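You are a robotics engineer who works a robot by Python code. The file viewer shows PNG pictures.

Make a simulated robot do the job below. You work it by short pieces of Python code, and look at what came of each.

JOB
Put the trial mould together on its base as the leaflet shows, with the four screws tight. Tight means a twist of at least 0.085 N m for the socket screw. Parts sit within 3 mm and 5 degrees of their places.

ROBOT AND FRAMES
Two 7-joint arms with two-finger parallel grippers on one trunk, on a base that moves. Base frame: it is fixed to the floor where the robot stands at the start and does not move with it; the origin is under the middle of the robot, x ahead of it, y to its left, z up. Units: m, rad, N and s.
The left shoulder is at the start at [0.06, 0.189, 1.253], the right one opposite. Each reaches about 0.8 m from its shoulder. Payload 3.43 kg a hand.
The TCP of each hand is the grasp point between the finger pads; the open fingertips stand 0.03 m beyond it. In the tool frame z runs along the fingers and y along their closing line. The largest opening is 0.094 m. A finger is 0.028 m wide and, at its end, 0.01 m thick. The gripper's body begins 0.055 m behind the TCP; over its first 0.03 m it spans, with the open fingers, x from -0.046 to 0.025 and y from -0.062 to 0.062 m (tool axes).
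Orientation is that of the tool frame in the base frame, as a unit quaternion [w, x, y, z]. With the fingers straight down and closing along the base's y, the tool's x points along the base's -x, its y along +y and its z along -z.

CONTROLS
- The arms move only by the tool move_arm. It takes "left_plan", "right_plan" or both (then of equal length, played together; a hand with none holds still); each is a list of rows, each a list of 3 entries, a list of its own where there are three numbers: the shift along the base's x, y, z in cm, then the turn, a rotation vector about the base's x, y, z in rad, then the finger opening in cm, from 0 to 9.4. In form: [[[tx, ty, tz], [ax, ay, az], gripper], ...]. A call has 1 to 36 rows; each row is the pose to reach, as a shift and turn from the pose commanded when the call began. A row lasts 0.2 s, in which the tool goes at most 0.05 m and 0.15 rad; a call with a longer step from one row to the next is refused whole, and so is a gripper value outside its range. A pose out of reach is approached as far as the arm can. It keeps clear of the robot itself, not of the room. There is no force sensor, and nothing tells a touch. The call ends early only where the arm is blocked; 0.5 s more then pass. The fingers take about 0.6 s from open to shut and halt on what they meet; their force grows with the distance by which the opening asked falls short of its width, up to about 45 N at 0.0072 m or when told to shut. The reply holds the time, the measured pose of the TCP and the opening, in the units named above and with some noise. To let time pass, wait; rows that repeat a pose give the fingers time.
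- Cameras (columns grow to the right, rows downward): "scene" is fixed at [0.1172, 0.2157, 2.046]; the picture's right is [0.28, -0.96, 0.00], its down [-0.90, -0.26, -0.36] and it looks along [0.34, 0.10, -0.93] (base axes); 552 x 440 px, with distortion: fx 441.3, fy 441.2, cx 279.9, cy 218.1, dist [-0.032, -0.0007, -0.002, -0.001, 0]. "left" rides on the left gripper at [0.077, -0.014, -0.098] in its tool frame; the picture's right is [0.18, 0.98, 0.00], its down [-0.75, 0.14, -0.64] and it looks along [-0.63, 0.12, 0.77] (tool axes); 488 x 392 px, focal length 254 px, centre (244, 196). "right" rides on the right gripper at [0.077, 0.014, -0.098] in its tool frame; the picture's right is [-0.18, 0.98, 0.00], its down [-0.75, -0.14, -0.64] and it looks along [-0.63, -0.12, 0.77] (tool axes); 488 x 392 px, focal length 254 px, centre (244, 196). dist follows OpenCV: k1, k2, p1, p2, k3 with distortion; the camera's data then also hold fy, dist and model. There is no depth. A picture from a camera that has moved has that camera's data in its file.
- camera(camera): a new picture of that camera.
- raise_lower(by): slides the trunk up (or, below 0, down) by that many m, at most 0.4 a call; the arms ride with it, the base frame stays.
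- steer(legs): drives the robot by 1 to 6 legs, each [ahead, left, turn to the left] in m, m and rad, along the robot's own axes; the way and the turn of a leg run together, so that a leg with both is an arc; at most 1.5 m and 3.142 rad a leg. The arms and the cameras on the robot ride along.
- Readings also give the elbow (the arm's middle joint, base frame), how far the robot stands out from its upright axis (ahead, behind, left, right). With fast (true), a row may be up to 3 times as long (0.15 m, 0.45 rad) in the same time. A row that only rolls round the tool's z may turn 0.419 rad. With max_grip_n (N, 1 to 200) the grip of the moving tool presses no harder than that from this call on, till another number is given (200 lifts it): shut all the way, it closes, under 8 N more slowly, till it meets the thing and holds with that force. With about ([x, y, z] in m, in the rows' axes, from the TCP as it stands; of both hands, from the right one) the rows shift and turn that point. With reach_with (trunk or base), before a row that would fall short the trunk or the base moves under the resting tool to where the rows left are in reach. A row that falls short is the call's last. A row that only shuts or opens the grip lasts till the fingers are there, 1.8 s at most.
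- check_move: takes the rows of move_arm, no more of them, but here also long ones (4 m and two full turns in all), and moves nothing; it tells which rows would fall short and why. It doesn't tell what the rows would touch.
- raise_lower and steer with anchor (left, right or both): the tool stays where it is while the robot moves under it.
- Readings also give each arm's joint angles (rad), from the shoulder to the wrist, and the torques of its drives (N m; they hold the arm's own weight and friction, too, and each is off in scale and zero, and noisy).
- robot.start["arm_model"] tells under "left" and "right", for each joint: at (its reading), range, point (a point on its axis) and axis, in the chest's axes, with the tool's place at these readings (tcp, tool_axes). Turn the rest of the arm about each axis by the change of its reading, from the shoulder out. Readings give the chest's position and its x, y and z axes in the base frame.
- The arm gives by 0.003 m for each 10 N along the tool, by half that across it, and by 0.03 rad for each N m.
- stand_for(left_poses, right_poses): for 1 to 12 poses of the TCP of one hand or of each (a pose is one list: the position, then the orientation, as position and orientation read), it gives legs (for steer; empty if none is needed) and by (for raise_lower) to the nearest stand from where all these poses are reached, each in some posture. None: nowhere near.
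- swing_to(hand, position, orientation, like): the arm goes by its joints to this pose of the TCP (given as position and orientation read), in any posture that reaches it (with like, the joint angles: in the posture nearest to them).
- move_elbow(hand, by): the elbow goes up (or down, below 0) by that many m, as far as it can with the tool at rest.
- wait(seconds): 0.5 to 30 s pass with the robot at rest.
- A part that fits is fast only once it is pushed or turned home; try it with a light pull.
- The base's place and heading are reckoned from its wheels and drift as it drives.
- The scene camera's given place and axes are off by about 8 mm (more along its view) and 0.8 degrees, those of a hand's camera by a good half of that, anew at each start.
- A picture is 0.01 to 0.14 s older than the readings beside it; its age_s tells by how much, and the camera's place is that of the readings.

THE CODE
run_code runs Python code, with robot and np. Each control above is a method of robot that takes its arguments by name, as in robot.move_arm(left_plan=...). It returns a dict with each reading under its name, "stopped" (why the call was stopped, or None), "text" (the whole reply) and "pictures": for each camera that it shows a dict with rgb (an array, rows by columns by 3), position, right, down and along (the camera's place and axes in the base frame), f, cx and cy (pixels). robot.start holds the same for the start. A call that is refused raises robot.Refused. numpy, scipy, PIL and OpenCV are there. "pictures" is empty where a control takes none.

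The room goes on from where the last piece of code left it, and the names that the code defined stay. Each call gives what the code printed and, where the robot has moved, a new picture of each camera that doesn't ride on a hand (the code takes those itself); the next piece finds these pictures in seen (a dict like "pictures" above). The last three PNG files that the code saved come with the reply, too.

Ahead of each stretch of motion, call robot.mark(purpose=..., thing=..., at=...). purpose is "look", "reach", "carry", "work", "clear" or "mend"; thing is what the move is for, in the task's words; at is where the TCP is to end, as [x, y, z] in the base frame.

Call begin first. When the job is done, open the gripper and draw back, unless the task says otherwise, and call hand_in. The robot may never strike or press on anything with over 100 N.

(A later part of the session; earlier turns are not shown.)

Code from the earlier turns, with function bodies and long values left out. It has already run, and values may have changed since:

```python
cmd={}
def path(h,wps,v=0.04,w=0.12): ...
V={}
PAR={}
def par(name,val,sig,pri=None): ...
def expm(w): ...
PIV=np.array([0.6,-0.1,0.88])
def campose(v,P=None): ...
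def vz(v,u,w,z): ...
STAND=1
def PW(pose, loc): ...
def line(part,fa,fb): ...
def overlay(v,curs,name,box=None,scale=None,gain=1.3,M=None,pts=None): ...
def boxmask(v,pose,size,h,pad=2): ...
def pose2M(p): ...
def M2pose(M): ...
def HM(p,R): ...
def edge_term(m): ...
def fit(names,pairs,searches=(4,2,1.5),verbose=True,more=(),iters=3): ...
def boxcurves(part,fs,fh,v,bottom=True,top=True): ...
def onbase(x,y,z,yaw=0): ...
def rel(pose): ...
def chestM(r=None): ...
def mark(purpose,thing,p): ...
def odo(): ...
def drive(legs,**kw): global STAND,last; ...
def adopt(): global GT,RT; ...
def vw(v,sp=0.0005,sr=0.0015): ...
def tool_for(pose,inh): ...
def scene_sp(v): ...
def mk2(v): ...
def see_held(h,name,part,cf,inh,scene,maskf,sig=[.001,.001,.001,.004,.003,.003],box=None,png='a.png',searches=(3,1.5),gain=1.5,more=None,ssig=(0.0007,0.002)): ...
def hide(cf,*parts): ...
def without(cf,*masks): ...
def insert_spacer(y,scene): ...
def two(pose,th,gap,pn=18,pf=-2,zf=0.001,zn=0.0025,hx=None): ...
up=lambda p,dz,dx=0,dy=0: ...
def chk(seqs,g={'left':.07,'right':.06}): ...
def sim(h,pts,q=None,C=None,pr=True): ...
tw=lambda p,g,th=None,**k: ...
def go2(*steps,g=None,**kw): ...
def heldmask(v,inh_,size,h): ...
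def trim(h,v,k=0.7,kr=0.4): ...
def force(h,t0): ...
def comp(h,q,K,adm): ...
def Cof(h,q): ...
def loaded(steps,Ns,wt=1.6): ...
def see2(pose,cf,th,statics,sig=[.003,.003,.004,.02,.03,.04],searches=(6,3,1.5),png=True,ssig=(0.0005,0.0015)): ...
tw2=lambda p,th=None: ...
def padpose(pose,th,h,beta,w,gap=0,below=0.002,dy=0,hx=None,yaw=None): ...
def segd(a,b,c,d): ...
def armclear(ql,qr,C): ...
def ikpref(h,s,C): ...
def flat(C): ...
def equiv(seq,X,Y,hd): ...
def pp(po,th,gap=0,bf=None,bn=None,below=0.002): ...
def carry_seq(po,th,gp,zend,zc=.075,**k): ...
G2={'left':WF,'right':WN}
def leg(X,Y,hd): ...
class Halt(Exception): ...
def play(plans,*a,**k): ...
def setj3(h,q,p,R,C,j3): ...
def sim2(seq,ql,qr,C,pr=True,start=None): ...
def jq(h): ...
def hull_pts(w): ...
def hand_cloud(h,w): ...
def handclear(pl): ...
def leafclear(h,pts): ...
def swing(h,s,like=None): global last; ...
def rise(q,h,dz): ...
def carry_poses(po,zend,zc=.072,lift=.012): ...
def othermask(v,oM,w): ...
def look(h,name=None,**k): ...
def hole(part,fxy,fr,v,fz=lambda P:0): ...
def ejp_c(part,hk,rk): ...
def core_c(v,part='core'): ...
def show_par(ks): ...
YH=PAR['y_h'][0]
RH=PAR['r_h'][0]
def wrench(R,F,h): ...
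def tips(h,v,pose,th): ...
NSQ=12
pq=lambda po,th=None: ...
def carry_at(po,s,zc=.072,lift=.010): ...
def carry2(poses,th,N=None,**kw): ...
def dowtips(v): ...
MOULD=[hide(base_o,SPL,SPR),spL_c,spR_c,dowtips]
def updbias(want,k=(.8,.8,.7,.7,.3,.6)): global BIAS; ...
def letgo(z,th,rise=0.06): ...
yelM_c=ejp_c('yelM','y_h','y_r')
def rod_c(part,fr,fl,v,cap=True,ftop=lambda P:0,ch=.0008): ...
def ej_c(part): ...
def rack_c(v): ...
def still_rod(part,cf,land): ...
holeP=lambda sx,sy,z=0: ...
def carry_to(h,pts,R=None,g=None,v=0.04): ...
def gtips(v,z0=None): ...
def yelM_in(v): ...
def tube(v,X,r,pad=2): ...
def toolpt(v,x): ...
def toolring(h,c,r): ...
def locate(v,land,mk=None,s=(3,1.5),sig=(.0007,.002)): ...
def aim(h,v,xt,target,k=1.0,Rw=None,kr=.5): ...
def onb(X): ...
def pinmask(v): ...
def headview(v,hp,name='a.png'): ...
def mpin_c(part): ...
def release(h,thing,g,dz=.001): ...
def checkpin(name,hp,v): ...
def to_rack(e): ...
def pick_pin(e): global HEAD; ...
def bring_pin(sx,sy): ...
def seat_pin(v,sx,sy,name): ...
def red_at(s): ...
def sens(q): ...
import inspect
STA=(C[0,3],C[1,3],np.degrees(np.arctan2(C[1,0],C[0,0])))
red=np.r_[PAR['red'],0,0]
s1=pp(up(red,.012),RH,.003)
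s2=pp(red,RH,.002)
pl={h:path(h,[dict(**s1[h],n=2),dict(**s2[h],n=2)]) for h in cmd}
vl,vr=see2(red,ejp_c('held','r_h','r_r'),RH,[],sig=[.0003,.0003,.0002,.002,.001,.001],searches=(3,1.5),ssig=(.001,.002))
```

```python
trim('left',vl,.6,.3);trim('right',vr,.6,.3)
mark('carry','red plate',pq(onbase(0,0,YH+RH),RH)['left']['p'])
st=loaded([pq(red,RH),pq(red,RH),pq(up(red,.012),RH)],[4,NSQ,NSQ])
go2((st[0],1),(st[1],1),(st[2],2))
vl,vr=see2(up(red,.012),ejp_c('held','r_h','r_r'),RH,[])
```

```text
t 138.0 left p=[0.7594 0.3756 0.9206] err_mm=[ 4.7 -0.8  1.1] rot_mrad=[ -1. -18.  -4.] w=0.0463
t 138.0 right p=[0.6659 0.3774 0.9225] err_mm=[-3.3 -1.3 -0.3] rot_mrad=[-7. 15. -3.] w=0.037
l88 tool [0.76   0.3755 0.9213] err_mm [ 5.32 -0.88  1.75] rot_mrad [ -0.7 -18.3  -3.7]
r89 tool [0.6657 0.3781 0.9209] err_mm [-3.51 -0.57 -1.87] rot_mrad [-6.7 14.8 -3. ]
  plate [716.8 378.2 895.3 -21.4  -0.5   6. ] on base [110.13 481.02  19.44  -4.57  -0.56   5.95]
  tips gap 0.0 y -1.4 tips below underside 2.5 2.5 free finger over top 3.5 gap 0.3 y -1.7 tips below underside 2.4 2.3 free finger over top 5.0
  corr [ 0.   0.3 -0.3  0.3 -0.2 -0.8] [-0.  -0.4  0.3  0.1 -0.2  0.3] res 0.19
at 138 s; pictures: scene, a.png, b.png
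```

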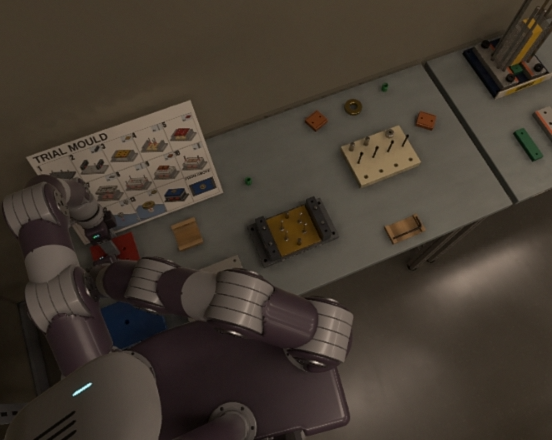

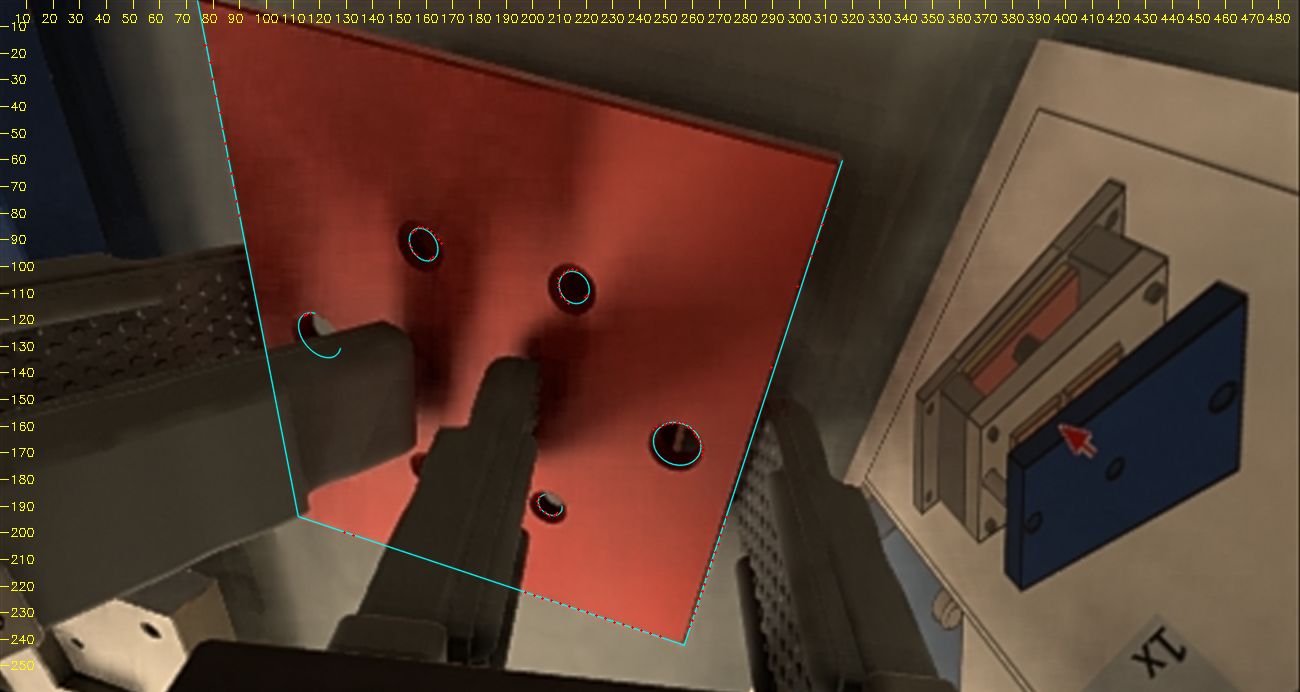

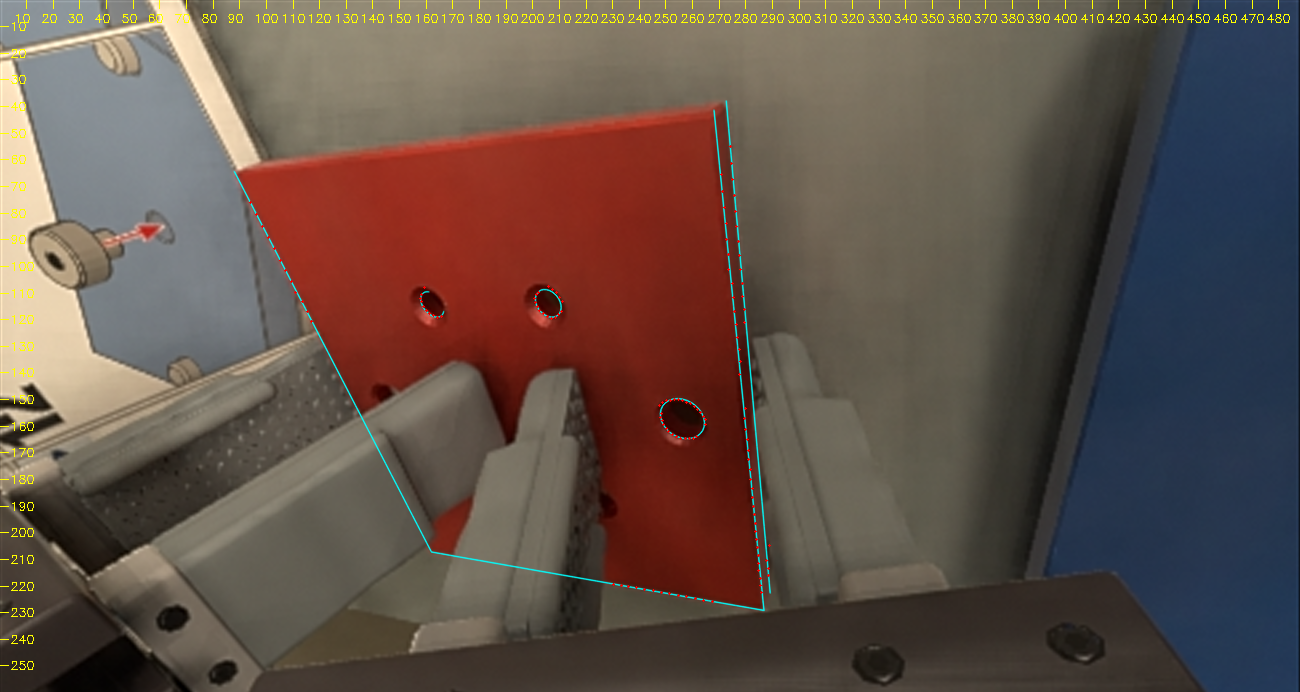

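```python
P0=PAR['held'].copy();o0=odo()
drive([leg(*STA)])
D=odo()@np.linalg.inv(o0);Pn=M2pose(D@pose2M(P0));print(Pn)
vl=look('left','l_r2');vr=look('right','r_r2')
overlay(vl,[c for f_ in MOULD+[core_c] for c in f_(vl)],'a.png',box=(0,0,488,392),scale=2.2);overlay(vr,core_c(vr),'b.png',box=(0,0,488,392),scale=2.2)
```

```text
robot at [ 0.256  -0.0402] yaw -0.1719487009039891 ['left p=[0.7549 0.1373 0.9205] err_mm=[ 3.8 -1.   0.9] rot_mrad=[ -1. -18.  -7.] w=0.0463', 'right p=[0.6595 0.1401 0.9213] err_mm=[-6.1 -0.2 -1.6] rot_mrad=[-7. 15. -6.] w=0.037']
[ 0.7132  0.14    0.8954 -0.0184 -0.0005  0.006 ]
l_r2 tool [0.7544 0.1379 0.9208] err_mm [ 3.31 -0.34  1.28] rot_mrad [ -0.6 -19.4  -7.1]
r_r2 tool [0.6596 0.1407 0.9209] err_mm [-5.98  0.43 -1.96] rot_mrad [-6.8 14.4 -6.9]
at 140 s; pictures: scene, a.png, b.png
```

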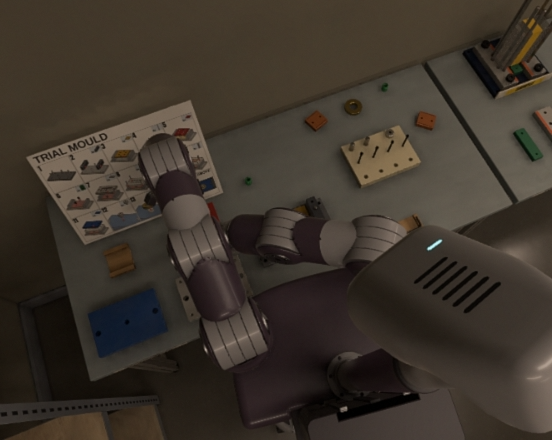

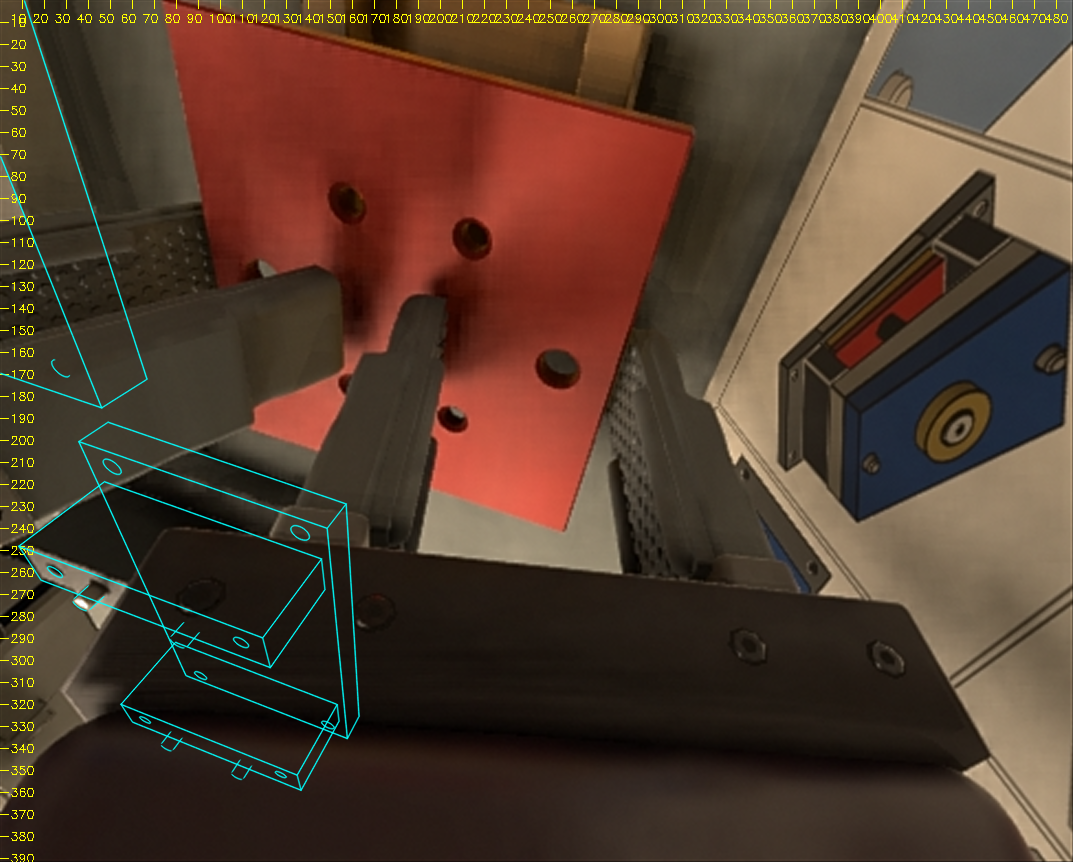

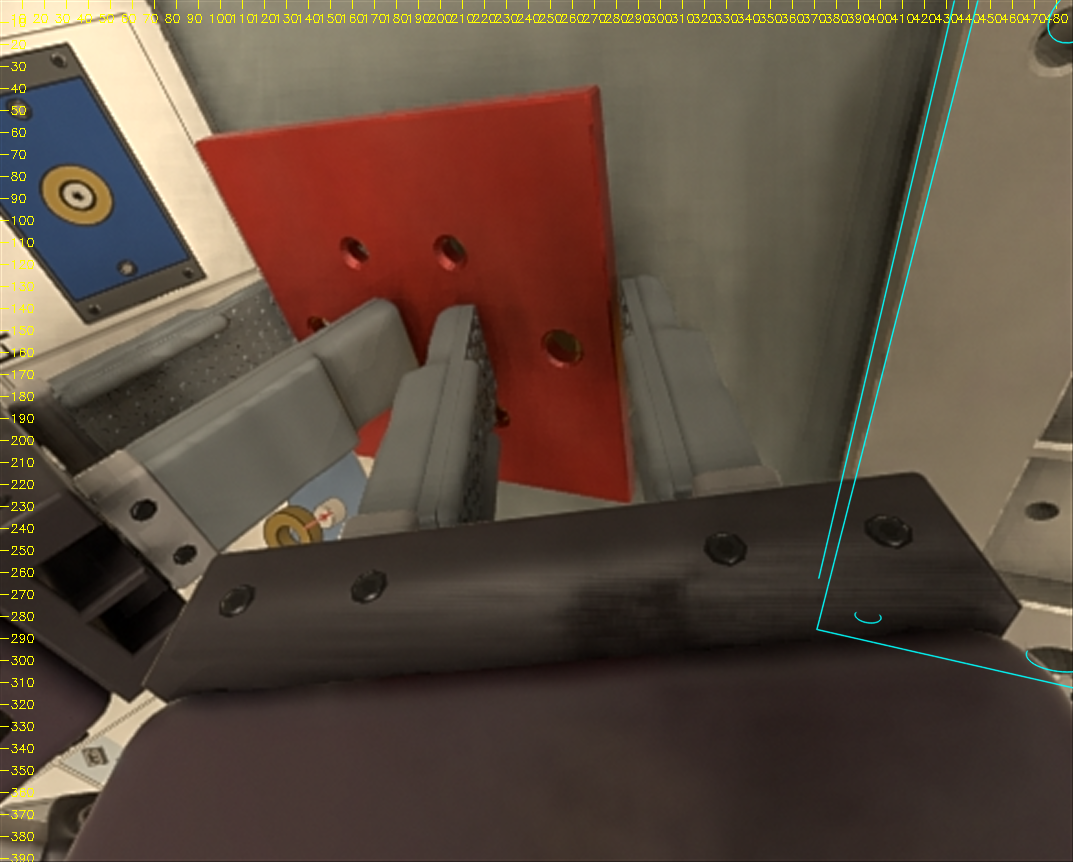

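```python
Pv=M2pose(D@pose2M(up(red,.012)));print(Pv)
def red_at(s):
    a=Pv;b=onbase(0,0,.087);q=a*(1-s)+b*s;k=np.clip((Pv[1]+.015-q[1])/(Pv[1]+.015-.04),0,1);k=k*k*(3-2*k)*.5+k*.5;q[2]=a[2]+(b[2]-a[2])*k;return q
ss=[.05,.15,.28,.42,.56,.70,.83,.94,1]
for s in ss: print(red_at(s))
st=loaded([pq(red_at(s),RH) for s in ss],[NSQ]*len(ss));print(sim2(st,jq('left'),jq('right'),chestM()))
```

```text
[ 0.7129  0.1388  0.8947 -0.0129  0.      0.    ]
[ 0.7071  0.1268  0.9076 -0.0131  0.      0.    ]
[ 0.6957  0.1029  0.9243 -0.0135  0.      0.    ]
[ 0.6809  0.0717  0.9469 -0.014   0.      0.    ]
[ 0.6649  0.0382  0.9629 -0.0146  0.      0.    ]
[ 0.6489  0.0046  0.9629 -0.0151  0.      0.    ]
[ 0.6329 -0.0289  0.9629 -0.0157  0.      0.    ]
[ 0.618  -0.0601  0.9629 -0.0162  0.      0.    ]
[ 0.6055 -0.0865  0.9629 -0.0166  0.      0.    ]
[ 0.5986 -0.1009  0.9629 -0.0169  0.      0.    ]
[ 0.15  1.17  0.07  1.44  0.    0.76 -1.56] [-1.06  0.93  0.72  0.84 -0.7   0.48 -0.07] 0.11 0.0
[ 0.1   1.1   0.08  1.52  0.02  0.74 -1.53] [-1.04  0.77  0.84  0.94 -0.77  0.44 -0.  ] 0.11 0.0
[ 0.02  1.01  0.09  1.6   0.05  0.73 -1.48] [-1.02  0.57  0.97  1.07 -0.85  0.4   0.07] 0.113 0.0
[-0.06  0.95  0.1   1.66  0.09  0.72 -1.43] [-1.    0.38  1.1   1.17 -0.95  0.36  0.14] 0.122 0.0
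[-0.14  0.94  0.11  1.69  0.13  0.7  -1.38] [-0.97  0.22  1.27  1.22 -1.07  0.32  0.24] 0.134 0.0
[-0.23  0.93  0.11  1.7   0.17  0.68 -1.33] [-0.93  0.04  1.43  1.26 -1.18  0.29  0.32] 0.148 0.0
[-0.32  0.93  0.11  1.7   0.21  0.68 -1.28] [-0.88 -0.13  1.58  1.3  -1.27  0.27  0.38] 0.163 0.0
[-0.38  0.94  0.11  1.69  0.23  0.68 -1.23] [-0.83 -0.24  1.64  1.39 -1.45  0.25  0.52] 0.178 0.0
[-0.42  0.94  0.11  1.68  0.25  0.68 -1.21] [-0.8  -0.27  1.64  1.47 -1.63  0.24  0.67] 0.178 0.0
0.11017363140952811
at 140 s; pictures: none, as the robot has not moved
```

```python
carry2([red_at(s) for s in ss],RH)
want=onbase(0,0,.087)
vl=look('left','l_r3');vr=look('right','r_r3')
overlay(vl,[c for f_ in MOULD for c in f_(vl)],'a.png',box=(0,0,488,300),scale=2.6);overlay(vr,[c for f_ in MOULD for c in f_(vr)],'b.png',box=(0,0,488,300),scale=2.6)
```

```text
clear 0.11 every row is in reach
t 142.7 left p=[ 0.6406 -0.1038  0.9914] err_mm=[ 2.9 -3.2  3.1] rot_mrad=[ -4. -19.  -1.] w=0.0463
t 142.7 right p=[ 0.5464 -0.101   0.992 ] err_mm=[-4.9 -1.7  1.3] rot_mrad=[ 4. 16. -1.] w=0.037
l_r3 tool [ 0.6407 -0.1036  0.9908] err_mm [ 3.05 -3.03  2.58] rot_mrad [ -3.4 -19.   -1.7]
r_r3 tool [ 0.5467 -0.1007  0.9912] err_mm [-4.66 -1.4   0.5 ] rot_mrad [ 4.1 15.2 -1.3]
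at 143 s; pictures: scene, a.png, b.png
```

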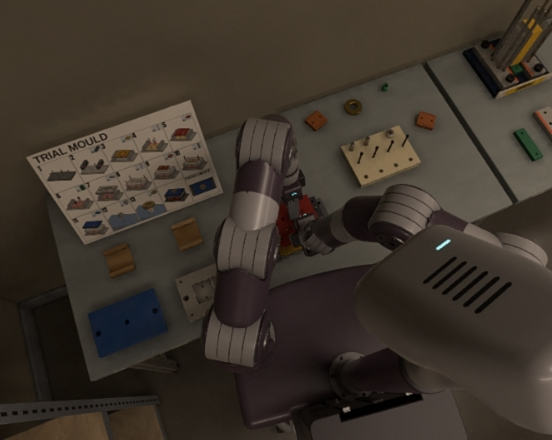

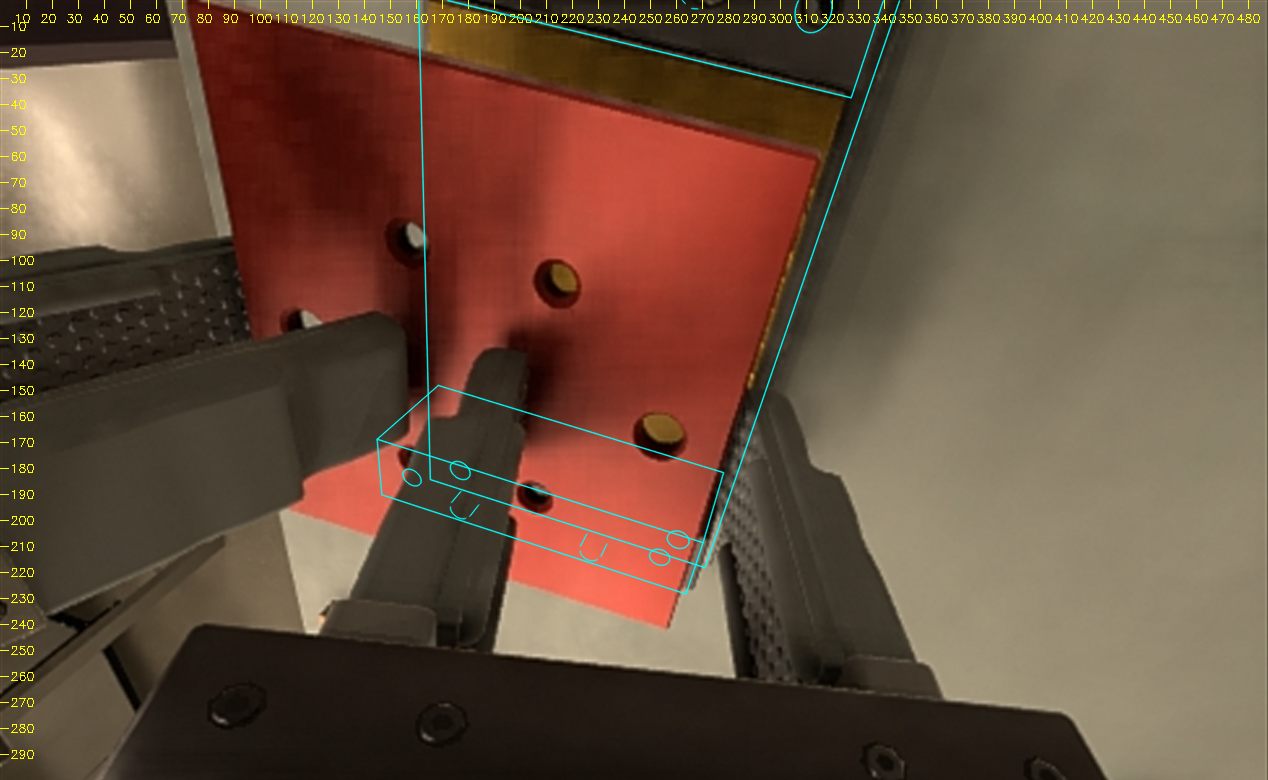

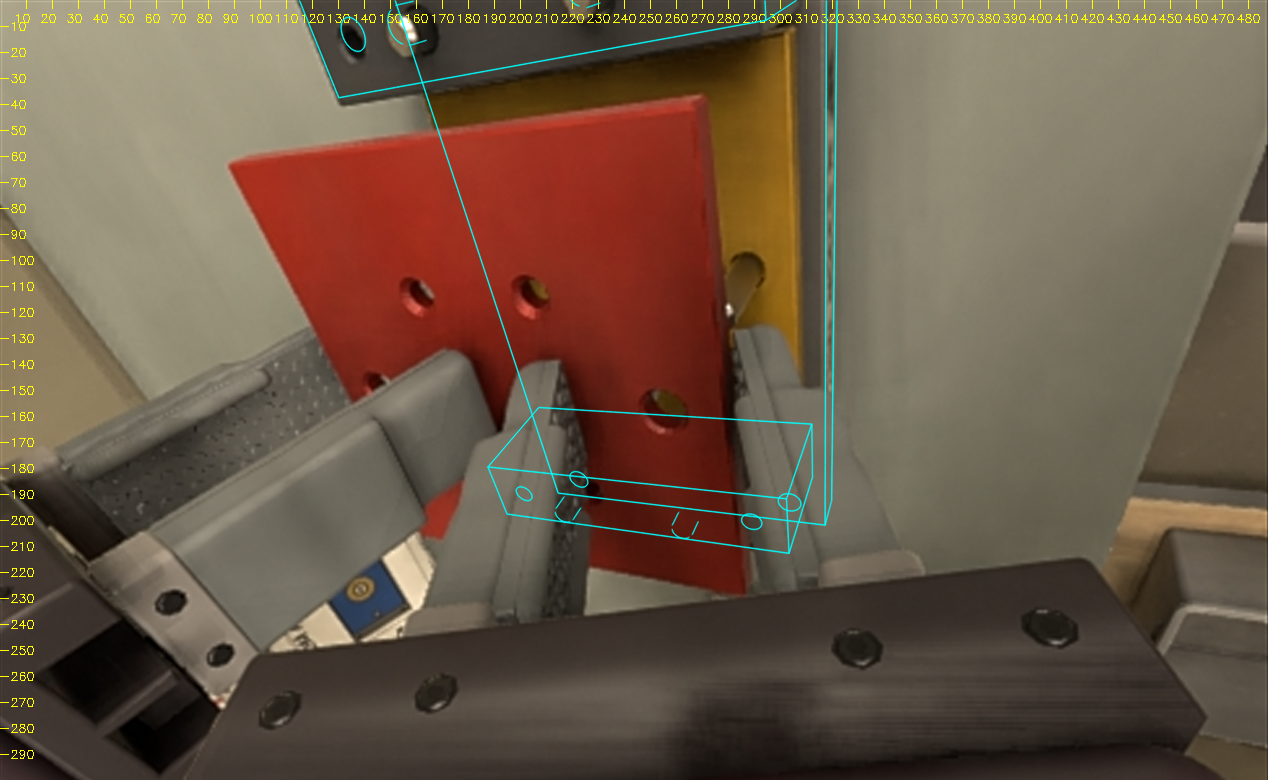

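```python
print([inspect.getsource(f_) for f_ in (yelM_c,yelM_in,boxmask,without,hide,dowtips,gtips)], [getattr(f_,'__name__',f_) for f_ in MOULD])
redH=ejp_c('held','r_h','r_r')
par('held',up(want,.002,0,-.002),[.003,.003,.004,.02,.03,.04])
M=fit(['held'],[(vl,redH),(vr,redH)],(6,3,1.5))
ymc=lambda v:boxcurves('yelM',lambda P:P['y_size'],lambda P:P['y_h'][0],v)
for s in (5,3,1.5):
    prs=[(vl,redH),(vr,redH)]
    for v in (vl,vr):
        m=boxmask(v,PAR['held'],PAR['y_size'],RH,pad=3);prs+=[(v,without(c,m)) for c in MOULD]
    M=fit(['held','st%d'%STAND,vw(vl),vw(vr)],prs,(s,),verbose=s==1.5)
overlay(vl,[m['cur'] for m in M if m['v']==vl],'a.png',box=(120,0,380,200),M=M);overlay(vr,[m['cur'] for m in M if m['v']==vr]+ymc(vr),'b.png',box=(80,0,340,200),M=M)
print(rel(PAR['held']))
```

```text
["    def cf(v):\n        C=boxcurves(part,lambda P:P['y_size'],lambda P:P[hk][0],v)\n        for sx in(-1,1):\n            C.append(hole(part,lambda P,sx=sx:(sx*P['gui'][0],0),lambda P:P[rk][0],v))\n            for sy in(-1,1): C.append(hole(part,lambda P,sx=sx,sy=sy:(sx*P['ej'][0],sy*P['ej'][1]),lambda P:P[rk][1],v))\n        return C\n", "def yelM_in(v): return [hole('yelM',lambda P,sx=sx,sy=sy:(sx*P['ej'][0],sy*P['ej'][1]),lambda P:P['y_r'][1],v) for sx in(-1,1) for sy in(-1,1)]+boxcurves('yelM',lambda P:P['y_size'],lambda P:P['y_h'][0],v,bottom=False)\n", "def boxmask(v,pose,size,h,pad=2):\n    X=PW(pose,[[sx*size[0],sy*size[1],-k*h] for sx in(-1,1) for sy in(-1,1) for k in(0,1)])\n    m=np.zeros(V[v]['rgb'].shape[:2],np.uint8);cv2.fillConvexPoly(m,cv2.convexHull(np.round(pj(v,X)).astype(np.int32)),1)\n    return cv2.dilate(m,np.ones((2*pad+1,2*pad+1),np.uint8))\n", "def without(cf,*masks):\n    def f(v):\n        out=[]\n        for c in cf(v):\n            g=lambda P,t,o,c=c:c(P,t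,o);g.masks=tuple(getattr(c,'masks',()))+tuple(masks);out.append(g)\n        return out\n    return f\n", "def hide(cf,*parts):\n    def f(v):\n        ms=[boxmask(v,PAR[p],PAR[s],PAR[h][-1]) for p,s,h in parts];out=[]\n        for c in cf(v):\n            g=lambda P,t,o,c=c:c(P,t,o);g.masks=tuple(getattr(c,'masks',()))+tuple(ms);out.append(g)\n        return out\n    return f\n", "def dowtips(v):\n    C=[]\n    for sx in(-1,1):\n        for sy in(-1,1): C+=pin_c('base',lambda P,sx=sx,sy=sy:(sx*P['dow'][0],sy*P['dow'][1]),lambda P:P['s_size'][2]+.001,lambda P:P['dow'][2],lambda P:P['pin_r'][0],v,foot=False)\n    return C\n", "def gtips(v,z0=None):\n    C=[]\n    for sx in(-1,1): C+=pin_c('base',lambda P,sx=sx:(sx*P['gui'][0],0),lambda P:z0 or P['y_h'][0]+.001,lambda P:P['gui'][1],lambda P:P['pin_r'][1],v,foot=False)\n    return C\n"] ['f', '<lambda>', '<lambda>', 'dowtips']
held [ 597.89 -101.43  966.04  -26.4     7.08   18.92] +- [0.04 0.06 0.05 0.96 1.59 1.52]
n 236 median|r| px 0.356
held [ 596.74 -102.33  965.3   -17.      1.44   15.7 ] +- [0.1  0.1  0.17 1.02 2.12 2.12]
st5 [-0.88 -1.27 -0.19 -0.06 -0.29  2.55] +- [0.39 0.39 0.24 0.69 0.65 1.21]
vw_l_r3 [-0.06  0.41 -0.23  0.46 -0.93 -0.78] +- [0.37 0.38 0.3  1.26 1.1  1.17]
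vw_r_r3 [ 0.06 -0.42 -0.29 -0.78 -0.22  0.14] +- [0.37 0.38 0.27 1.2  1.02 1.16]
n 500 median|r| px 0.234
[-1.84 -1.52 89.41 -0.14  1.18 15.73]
at 143 s; pictures: a.png, b.png
```

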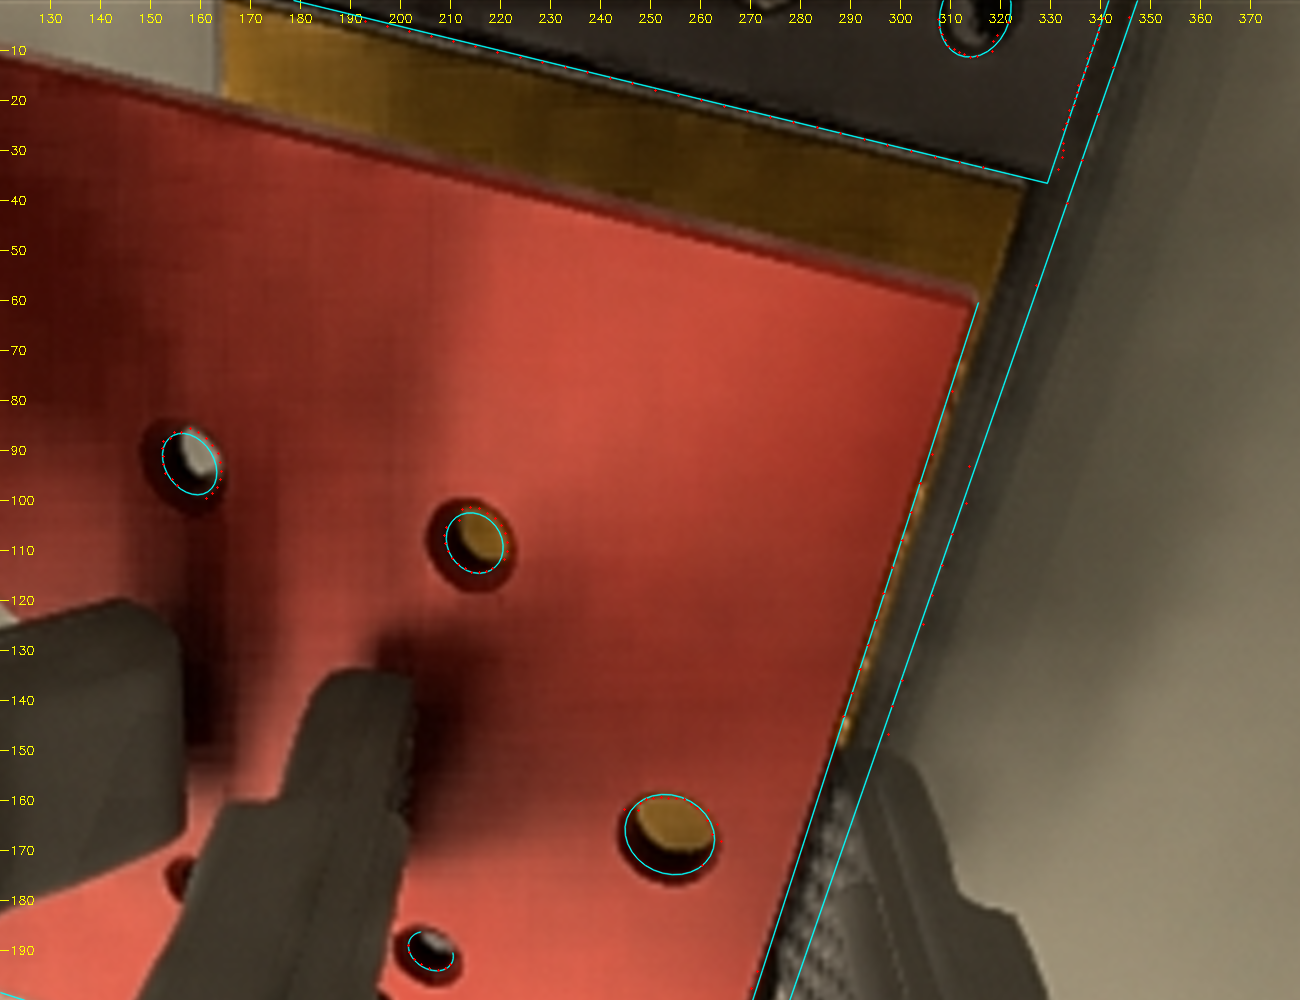

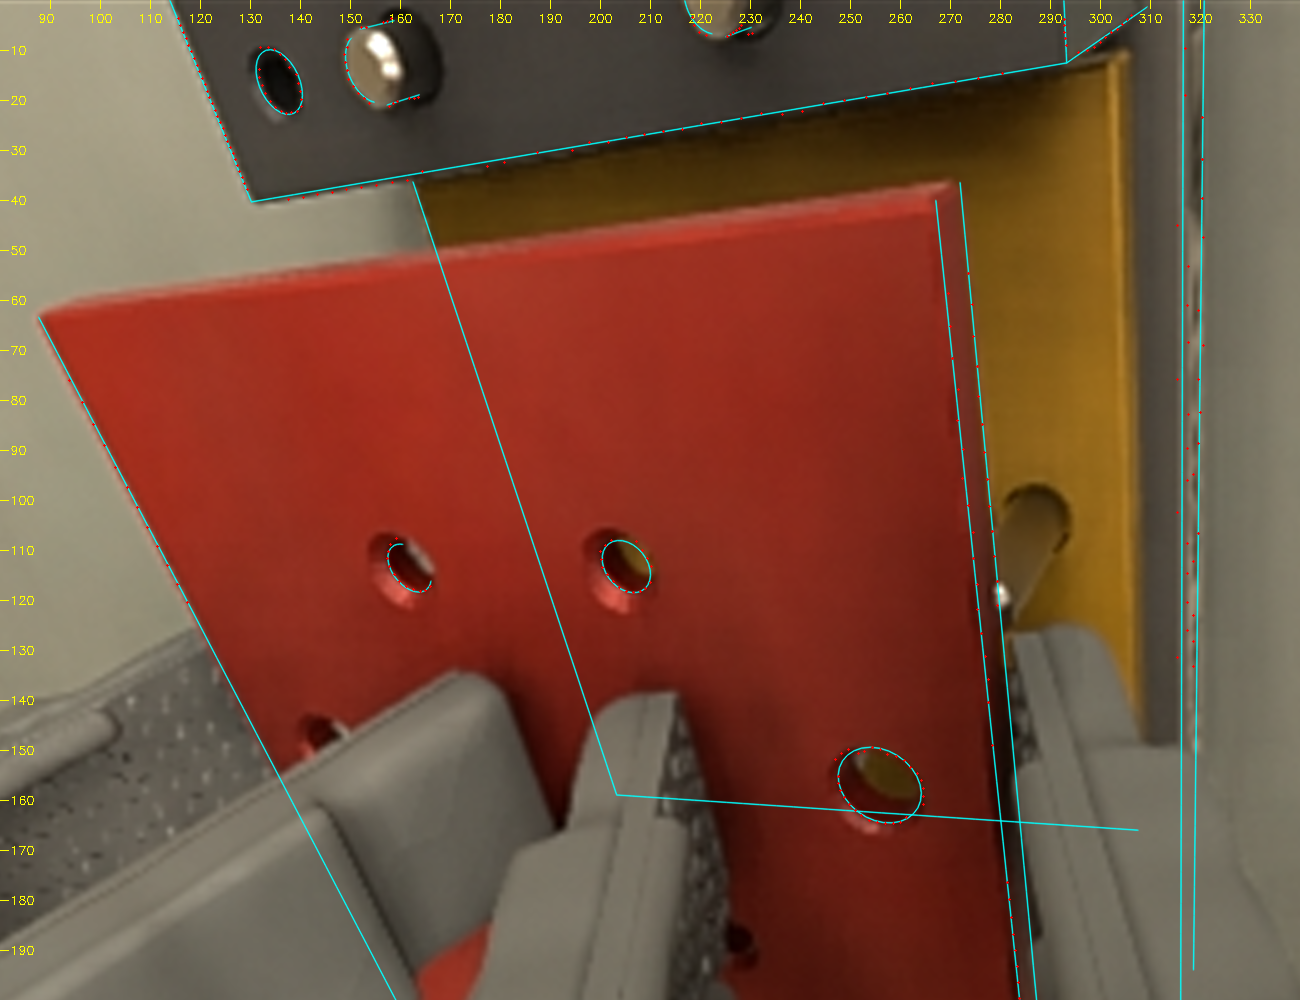

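```python
x=PAR['st%d'%STAND].copy();S=expm(x[3:]);N=pose2M(want);Vp=M2pose(HM(PIV+S@(N[:3,3]-PIV)+x[:3],S@N[:3,:3]))
adopt()
BIAS=(Vp-PAR['held'])*np.array([1,1,1,.8,.3,.7]);print(BIAS*1000)
want=onbase(0,0,.072+RH+.002)
carry2([want+BIAS+[0,0,.003,0,0,0],want+BIAS],RH)
vl,vr=see2(want,redH,RH,MOULD)
```

```text
[  0.9614   0.2162  -2.5941   2.1558  -0.4501 -11.1923]
clear 0.175 every row is in reach
t 143.5 left p=[ 0.6423 -0.1043  0.9808] err_mm=[ 4.  -4.1  1.1] rot_mrad=[ -5. -15.  -1.] w=0.0462
t 143.5 right p=[ 0.5471 -0.1016  0.9808] err_mm=[-5.2 -2.4 -0.4] rot_mrad=[-1. 16. -1.] w=0.0371
l94 tool [ 0.6415 -0.1035  0.9814] err_mm [ 3.26 -3.25  1.68] rot_mrad [ -4.3 -15.   -2.7]
r95 tool [ 0.5467 -0.1009  0.981 ] err_mm [-5.55 -1.77 -0.17] rot_mrad [-0.8 16.1 -1.4]
  plate [ 598.5 -101.1  955.9  -18.7   -2.2    4.9] on base [-0.13 -0.28 80.06 -1.83 -2.23  4.84]
  tips gap 0.3 y -1.3 tips below underside 2.4 2.3 free finger over top 3.2 gap 0.4 y -0.8 tips below underside 3.8 3.9 free finger over top 4.0
  corr [ 0.1  0.2  0.2 -0.5 -0.2 -1.1] [ 0.7 -0.1 -0.6 -0.3 -1.   0.9] res 0.25
at 144 s; pictures: scene, a.png, b.png
```

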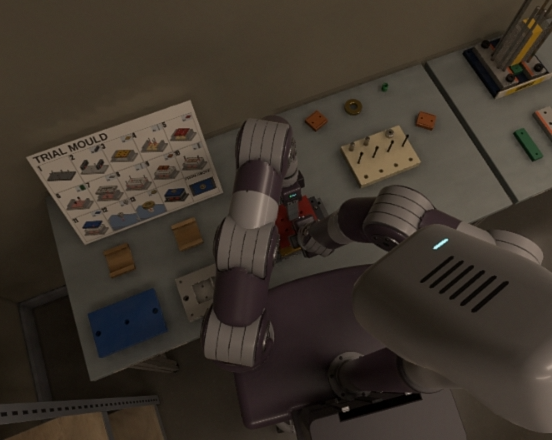

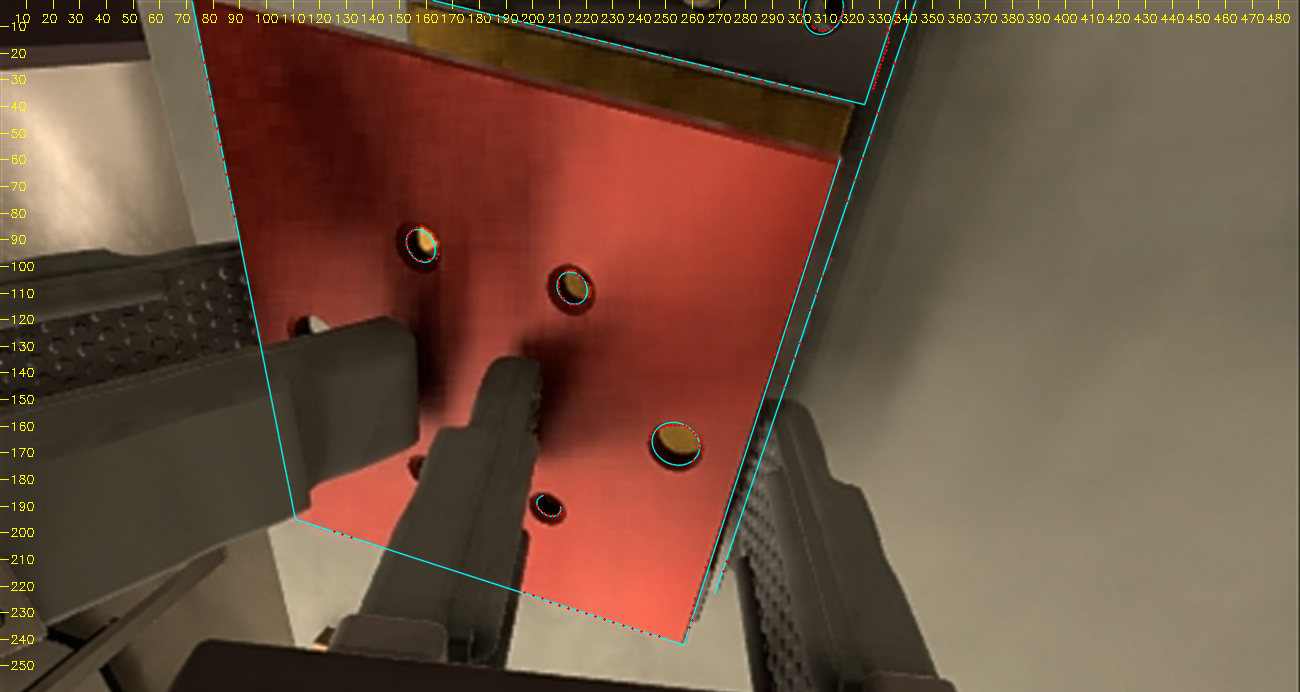

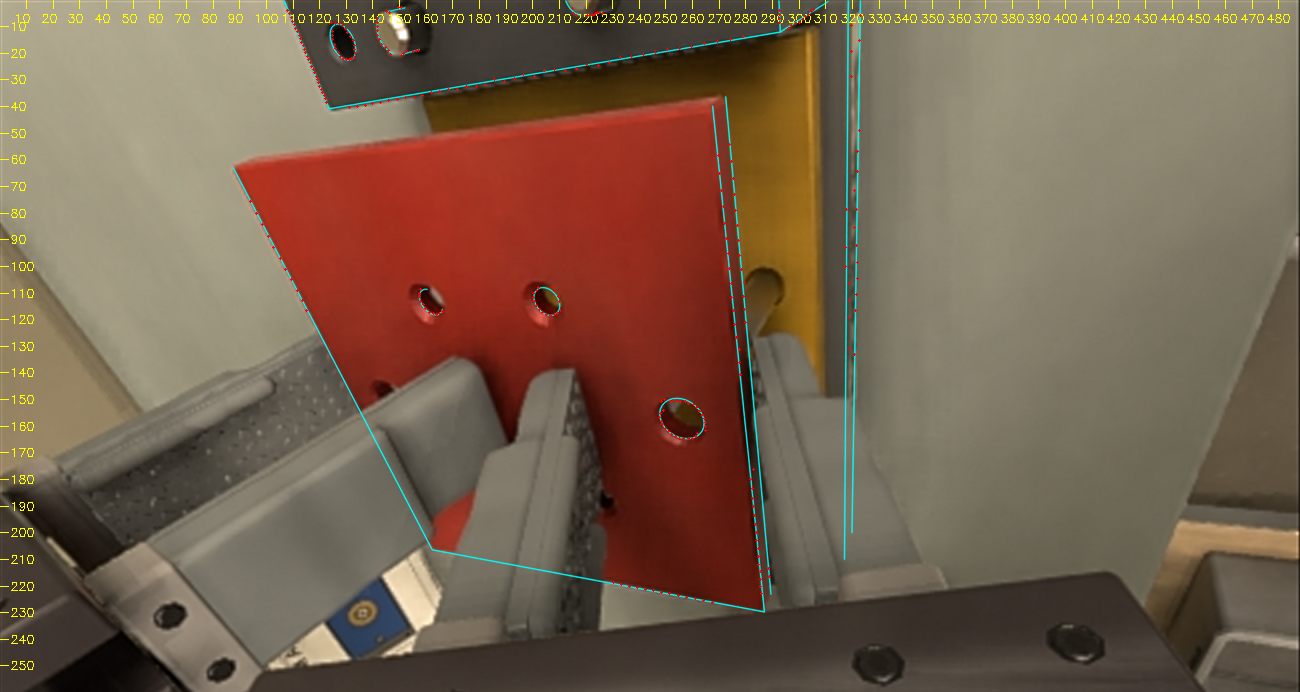

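```python
updbias(want,(.6,.6,.5,.4,.2,.4))
carry2([onbase(0,0,z)+BIAS for z in (.0785,.076,.073,.069)],RH)
want=onbase(0,0,.069)
vl,vr=see2(want,redH,RH,MOULD)
```

```text
bias [  1.    0.4  -2.3   2.9  -0.  -13.1]
clear 0.171 every row is in reach
t 144.8 left p=[ 0.6409 -0.1027  0.9702] err_mm=[ 2.6 -2.7  1.8] rot_mrad=[ -5. -13.  -1.] w=0.046
t 144.8 right p=[ 0.5461 -0.0999  0.9695] err_mm=[-6.4 -1.  -0.3] rot_mrad=[-0. 15. -2.] w=0.0369
l96 tool [ 0.6401 -0.1026  0.9702] err_mm [ 1.9  -2.66  1.78] rot_mrad [ -5.2 -12.3  -2.2]
r97 tool [ 0.5463 -0.0994  0.9689] err_mm [-6.28 -0.46 -0.89] rot_mrad [-1.  15.3 -2.4]
  plate [ 597.3 -102.6  945.   -19.5    0.1   15.6] on base [-1.29 -1.74 69.11 -2.64 -0.12 15.6 ]
  tips gap -0.6 y 0.6 tips below underside 1.7 1.7 free finger over top 3.3 gap 0.6 y 1.3 tips below underside 5.9 5.8 free finger over top 2.4
  corr [-0.3 -0.1  0.4 -1.1 -1.5 -2.3] [ 0.2 -0.7 -0.9 -1.  -1.  -0.5] res 0.34
at 145 s; pictures: scene, a.png, b.png
```

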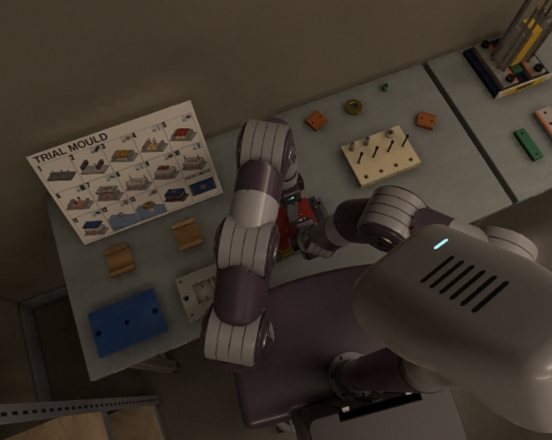

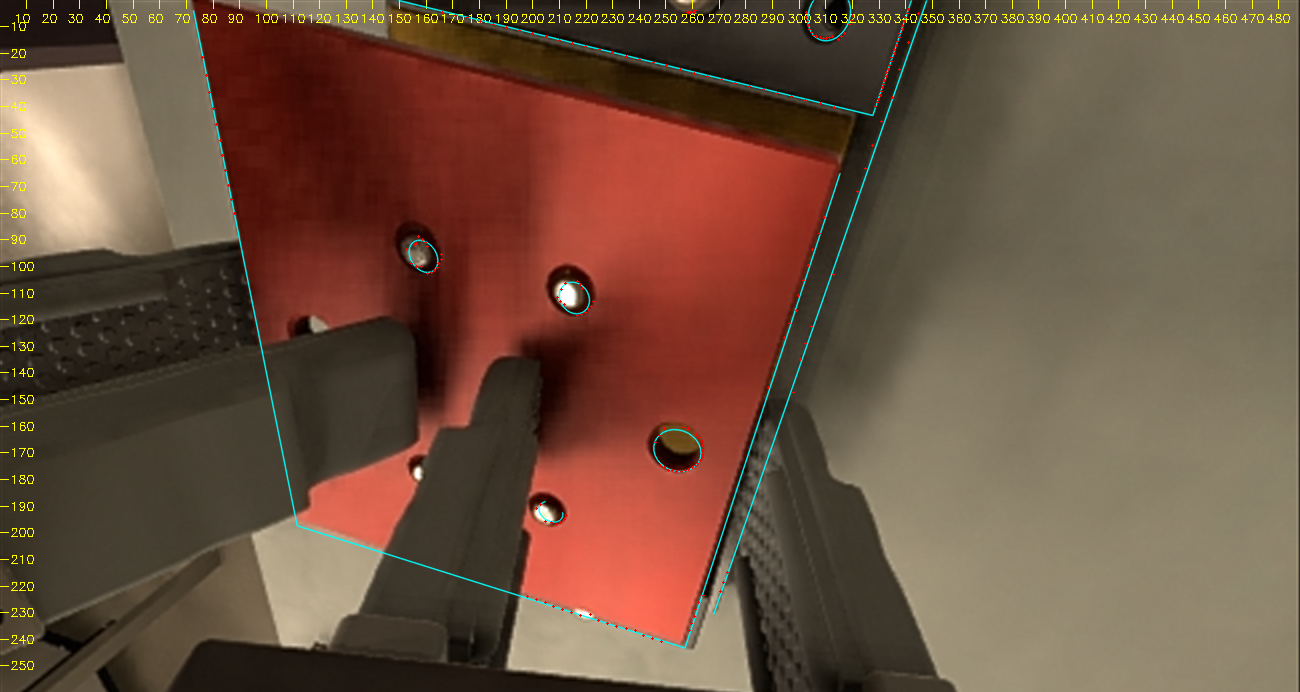

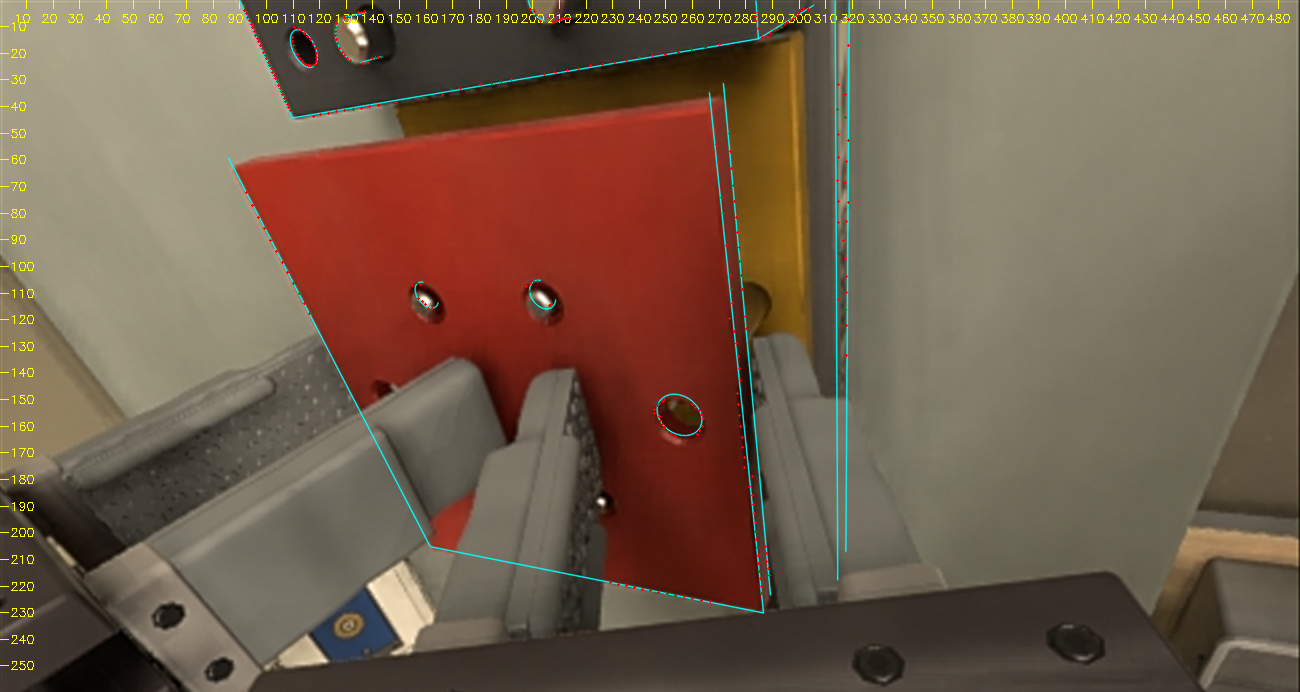

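```python
def outline(part,fs,fh,v,ch=0.0004):
    o,_=campose(v);C=[];cs=[(-1,-1),(1,-1),(1,1),(-1,1)];pose=PAR[part]
    cf=lambda c,k:(lambda P:np.array([c[0]*fs(P)[0],c[1]*fs(P)[1],-k*fh(P)]))
    for i in range(4):
        a,b=cs[i],cs[(i+1)%4];mid=(cf(a,0)(PAR)+cf(b,0)(PAR))/2;nn=mid/np.linalg.norm(mid)
        M_=PW(pose,mid)[0];N_=PW(pose,mid+nn)[0]-M_;c=N_@(o-M_)/np.linalg.norm(o-M_);hp=c*fh(PAR)/np.linalg.norm(o-M_)*V[v]['f']
        if c<0 or hp>3.5: C.append(line(part,cf(a,0),cf(b,0)))
        if c>=0: C.append(line(part,cf(a,1),cf(b,1)))
    return C
redO=lambda v:outline('held',lambda P:P['y_size'],lambda P:P['r_h'][0],v)
def refit(vl,vr,pose,cf,size,th,statics,searches=(3,1.5),sig=[.003,.003,.004,.02,.03,.04]):
    par('held',pose,sig)
    for s in searches:
        prs=[(vl,cf),(vr,cf)]
        for v in (vl,vr):
            m=boxmask(v,PAR['held'],size,th,pad=3);prs+=[(v,without(c,m)) for c in statics]
        M=fit(['held',vw(vl),vw(vr)],prs,(s,),verbose=False)
    print('on base',rel(PAR['held']),'res',np.round(np.median(np.abs(np.concatenate([edge_term(m)[0](PAR) for m in M])))*.3,2));print('  tips',tips('left',vl,PAR['held'],th),tips('right',vr,PAR['held'],th));return M
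refit('l94','r95',onbase(0,0,.080),redO,PAR['y_size'],RH,MOULD)
for k in('vw_l96','vw_r97'): PAR[k]*=0
M=refit('l96','r97',onbase(0,0,.069),redO,PAR['y_size'],RH,MOULD)
overlay(vl,[m['cur'] for m in M if m['v']==vl],'a.png',box=(0,0,488,260),M=M);overlay(vr,[m['cur'] for m in M if m['v']==vr],'b.png',box=(0,0,488,260),M=M)
```

```text
on base [-0.25 -0.31 80.   -0.36 -4.41  4.94] res 0.23
  tips gap 0.6 y -1.4 tips below underside 2.4 2.2 free finger over top 3.3 gap 0.3 y -0.7 tips below underside 3.9 4.0 free finger over top 3.9
on base [-0.45  0.26 68.1  -1.72  1.32  4.55] res 0.21
  tips gap -0.9 y -1.6 tips below underside 3.6 3.6 free finger over top 1.8 gap 0.8 y -0.6 tips below underside 3.8 3.8 free finger over top 4.0
at 145 s; pictures: a.png, b.png
```

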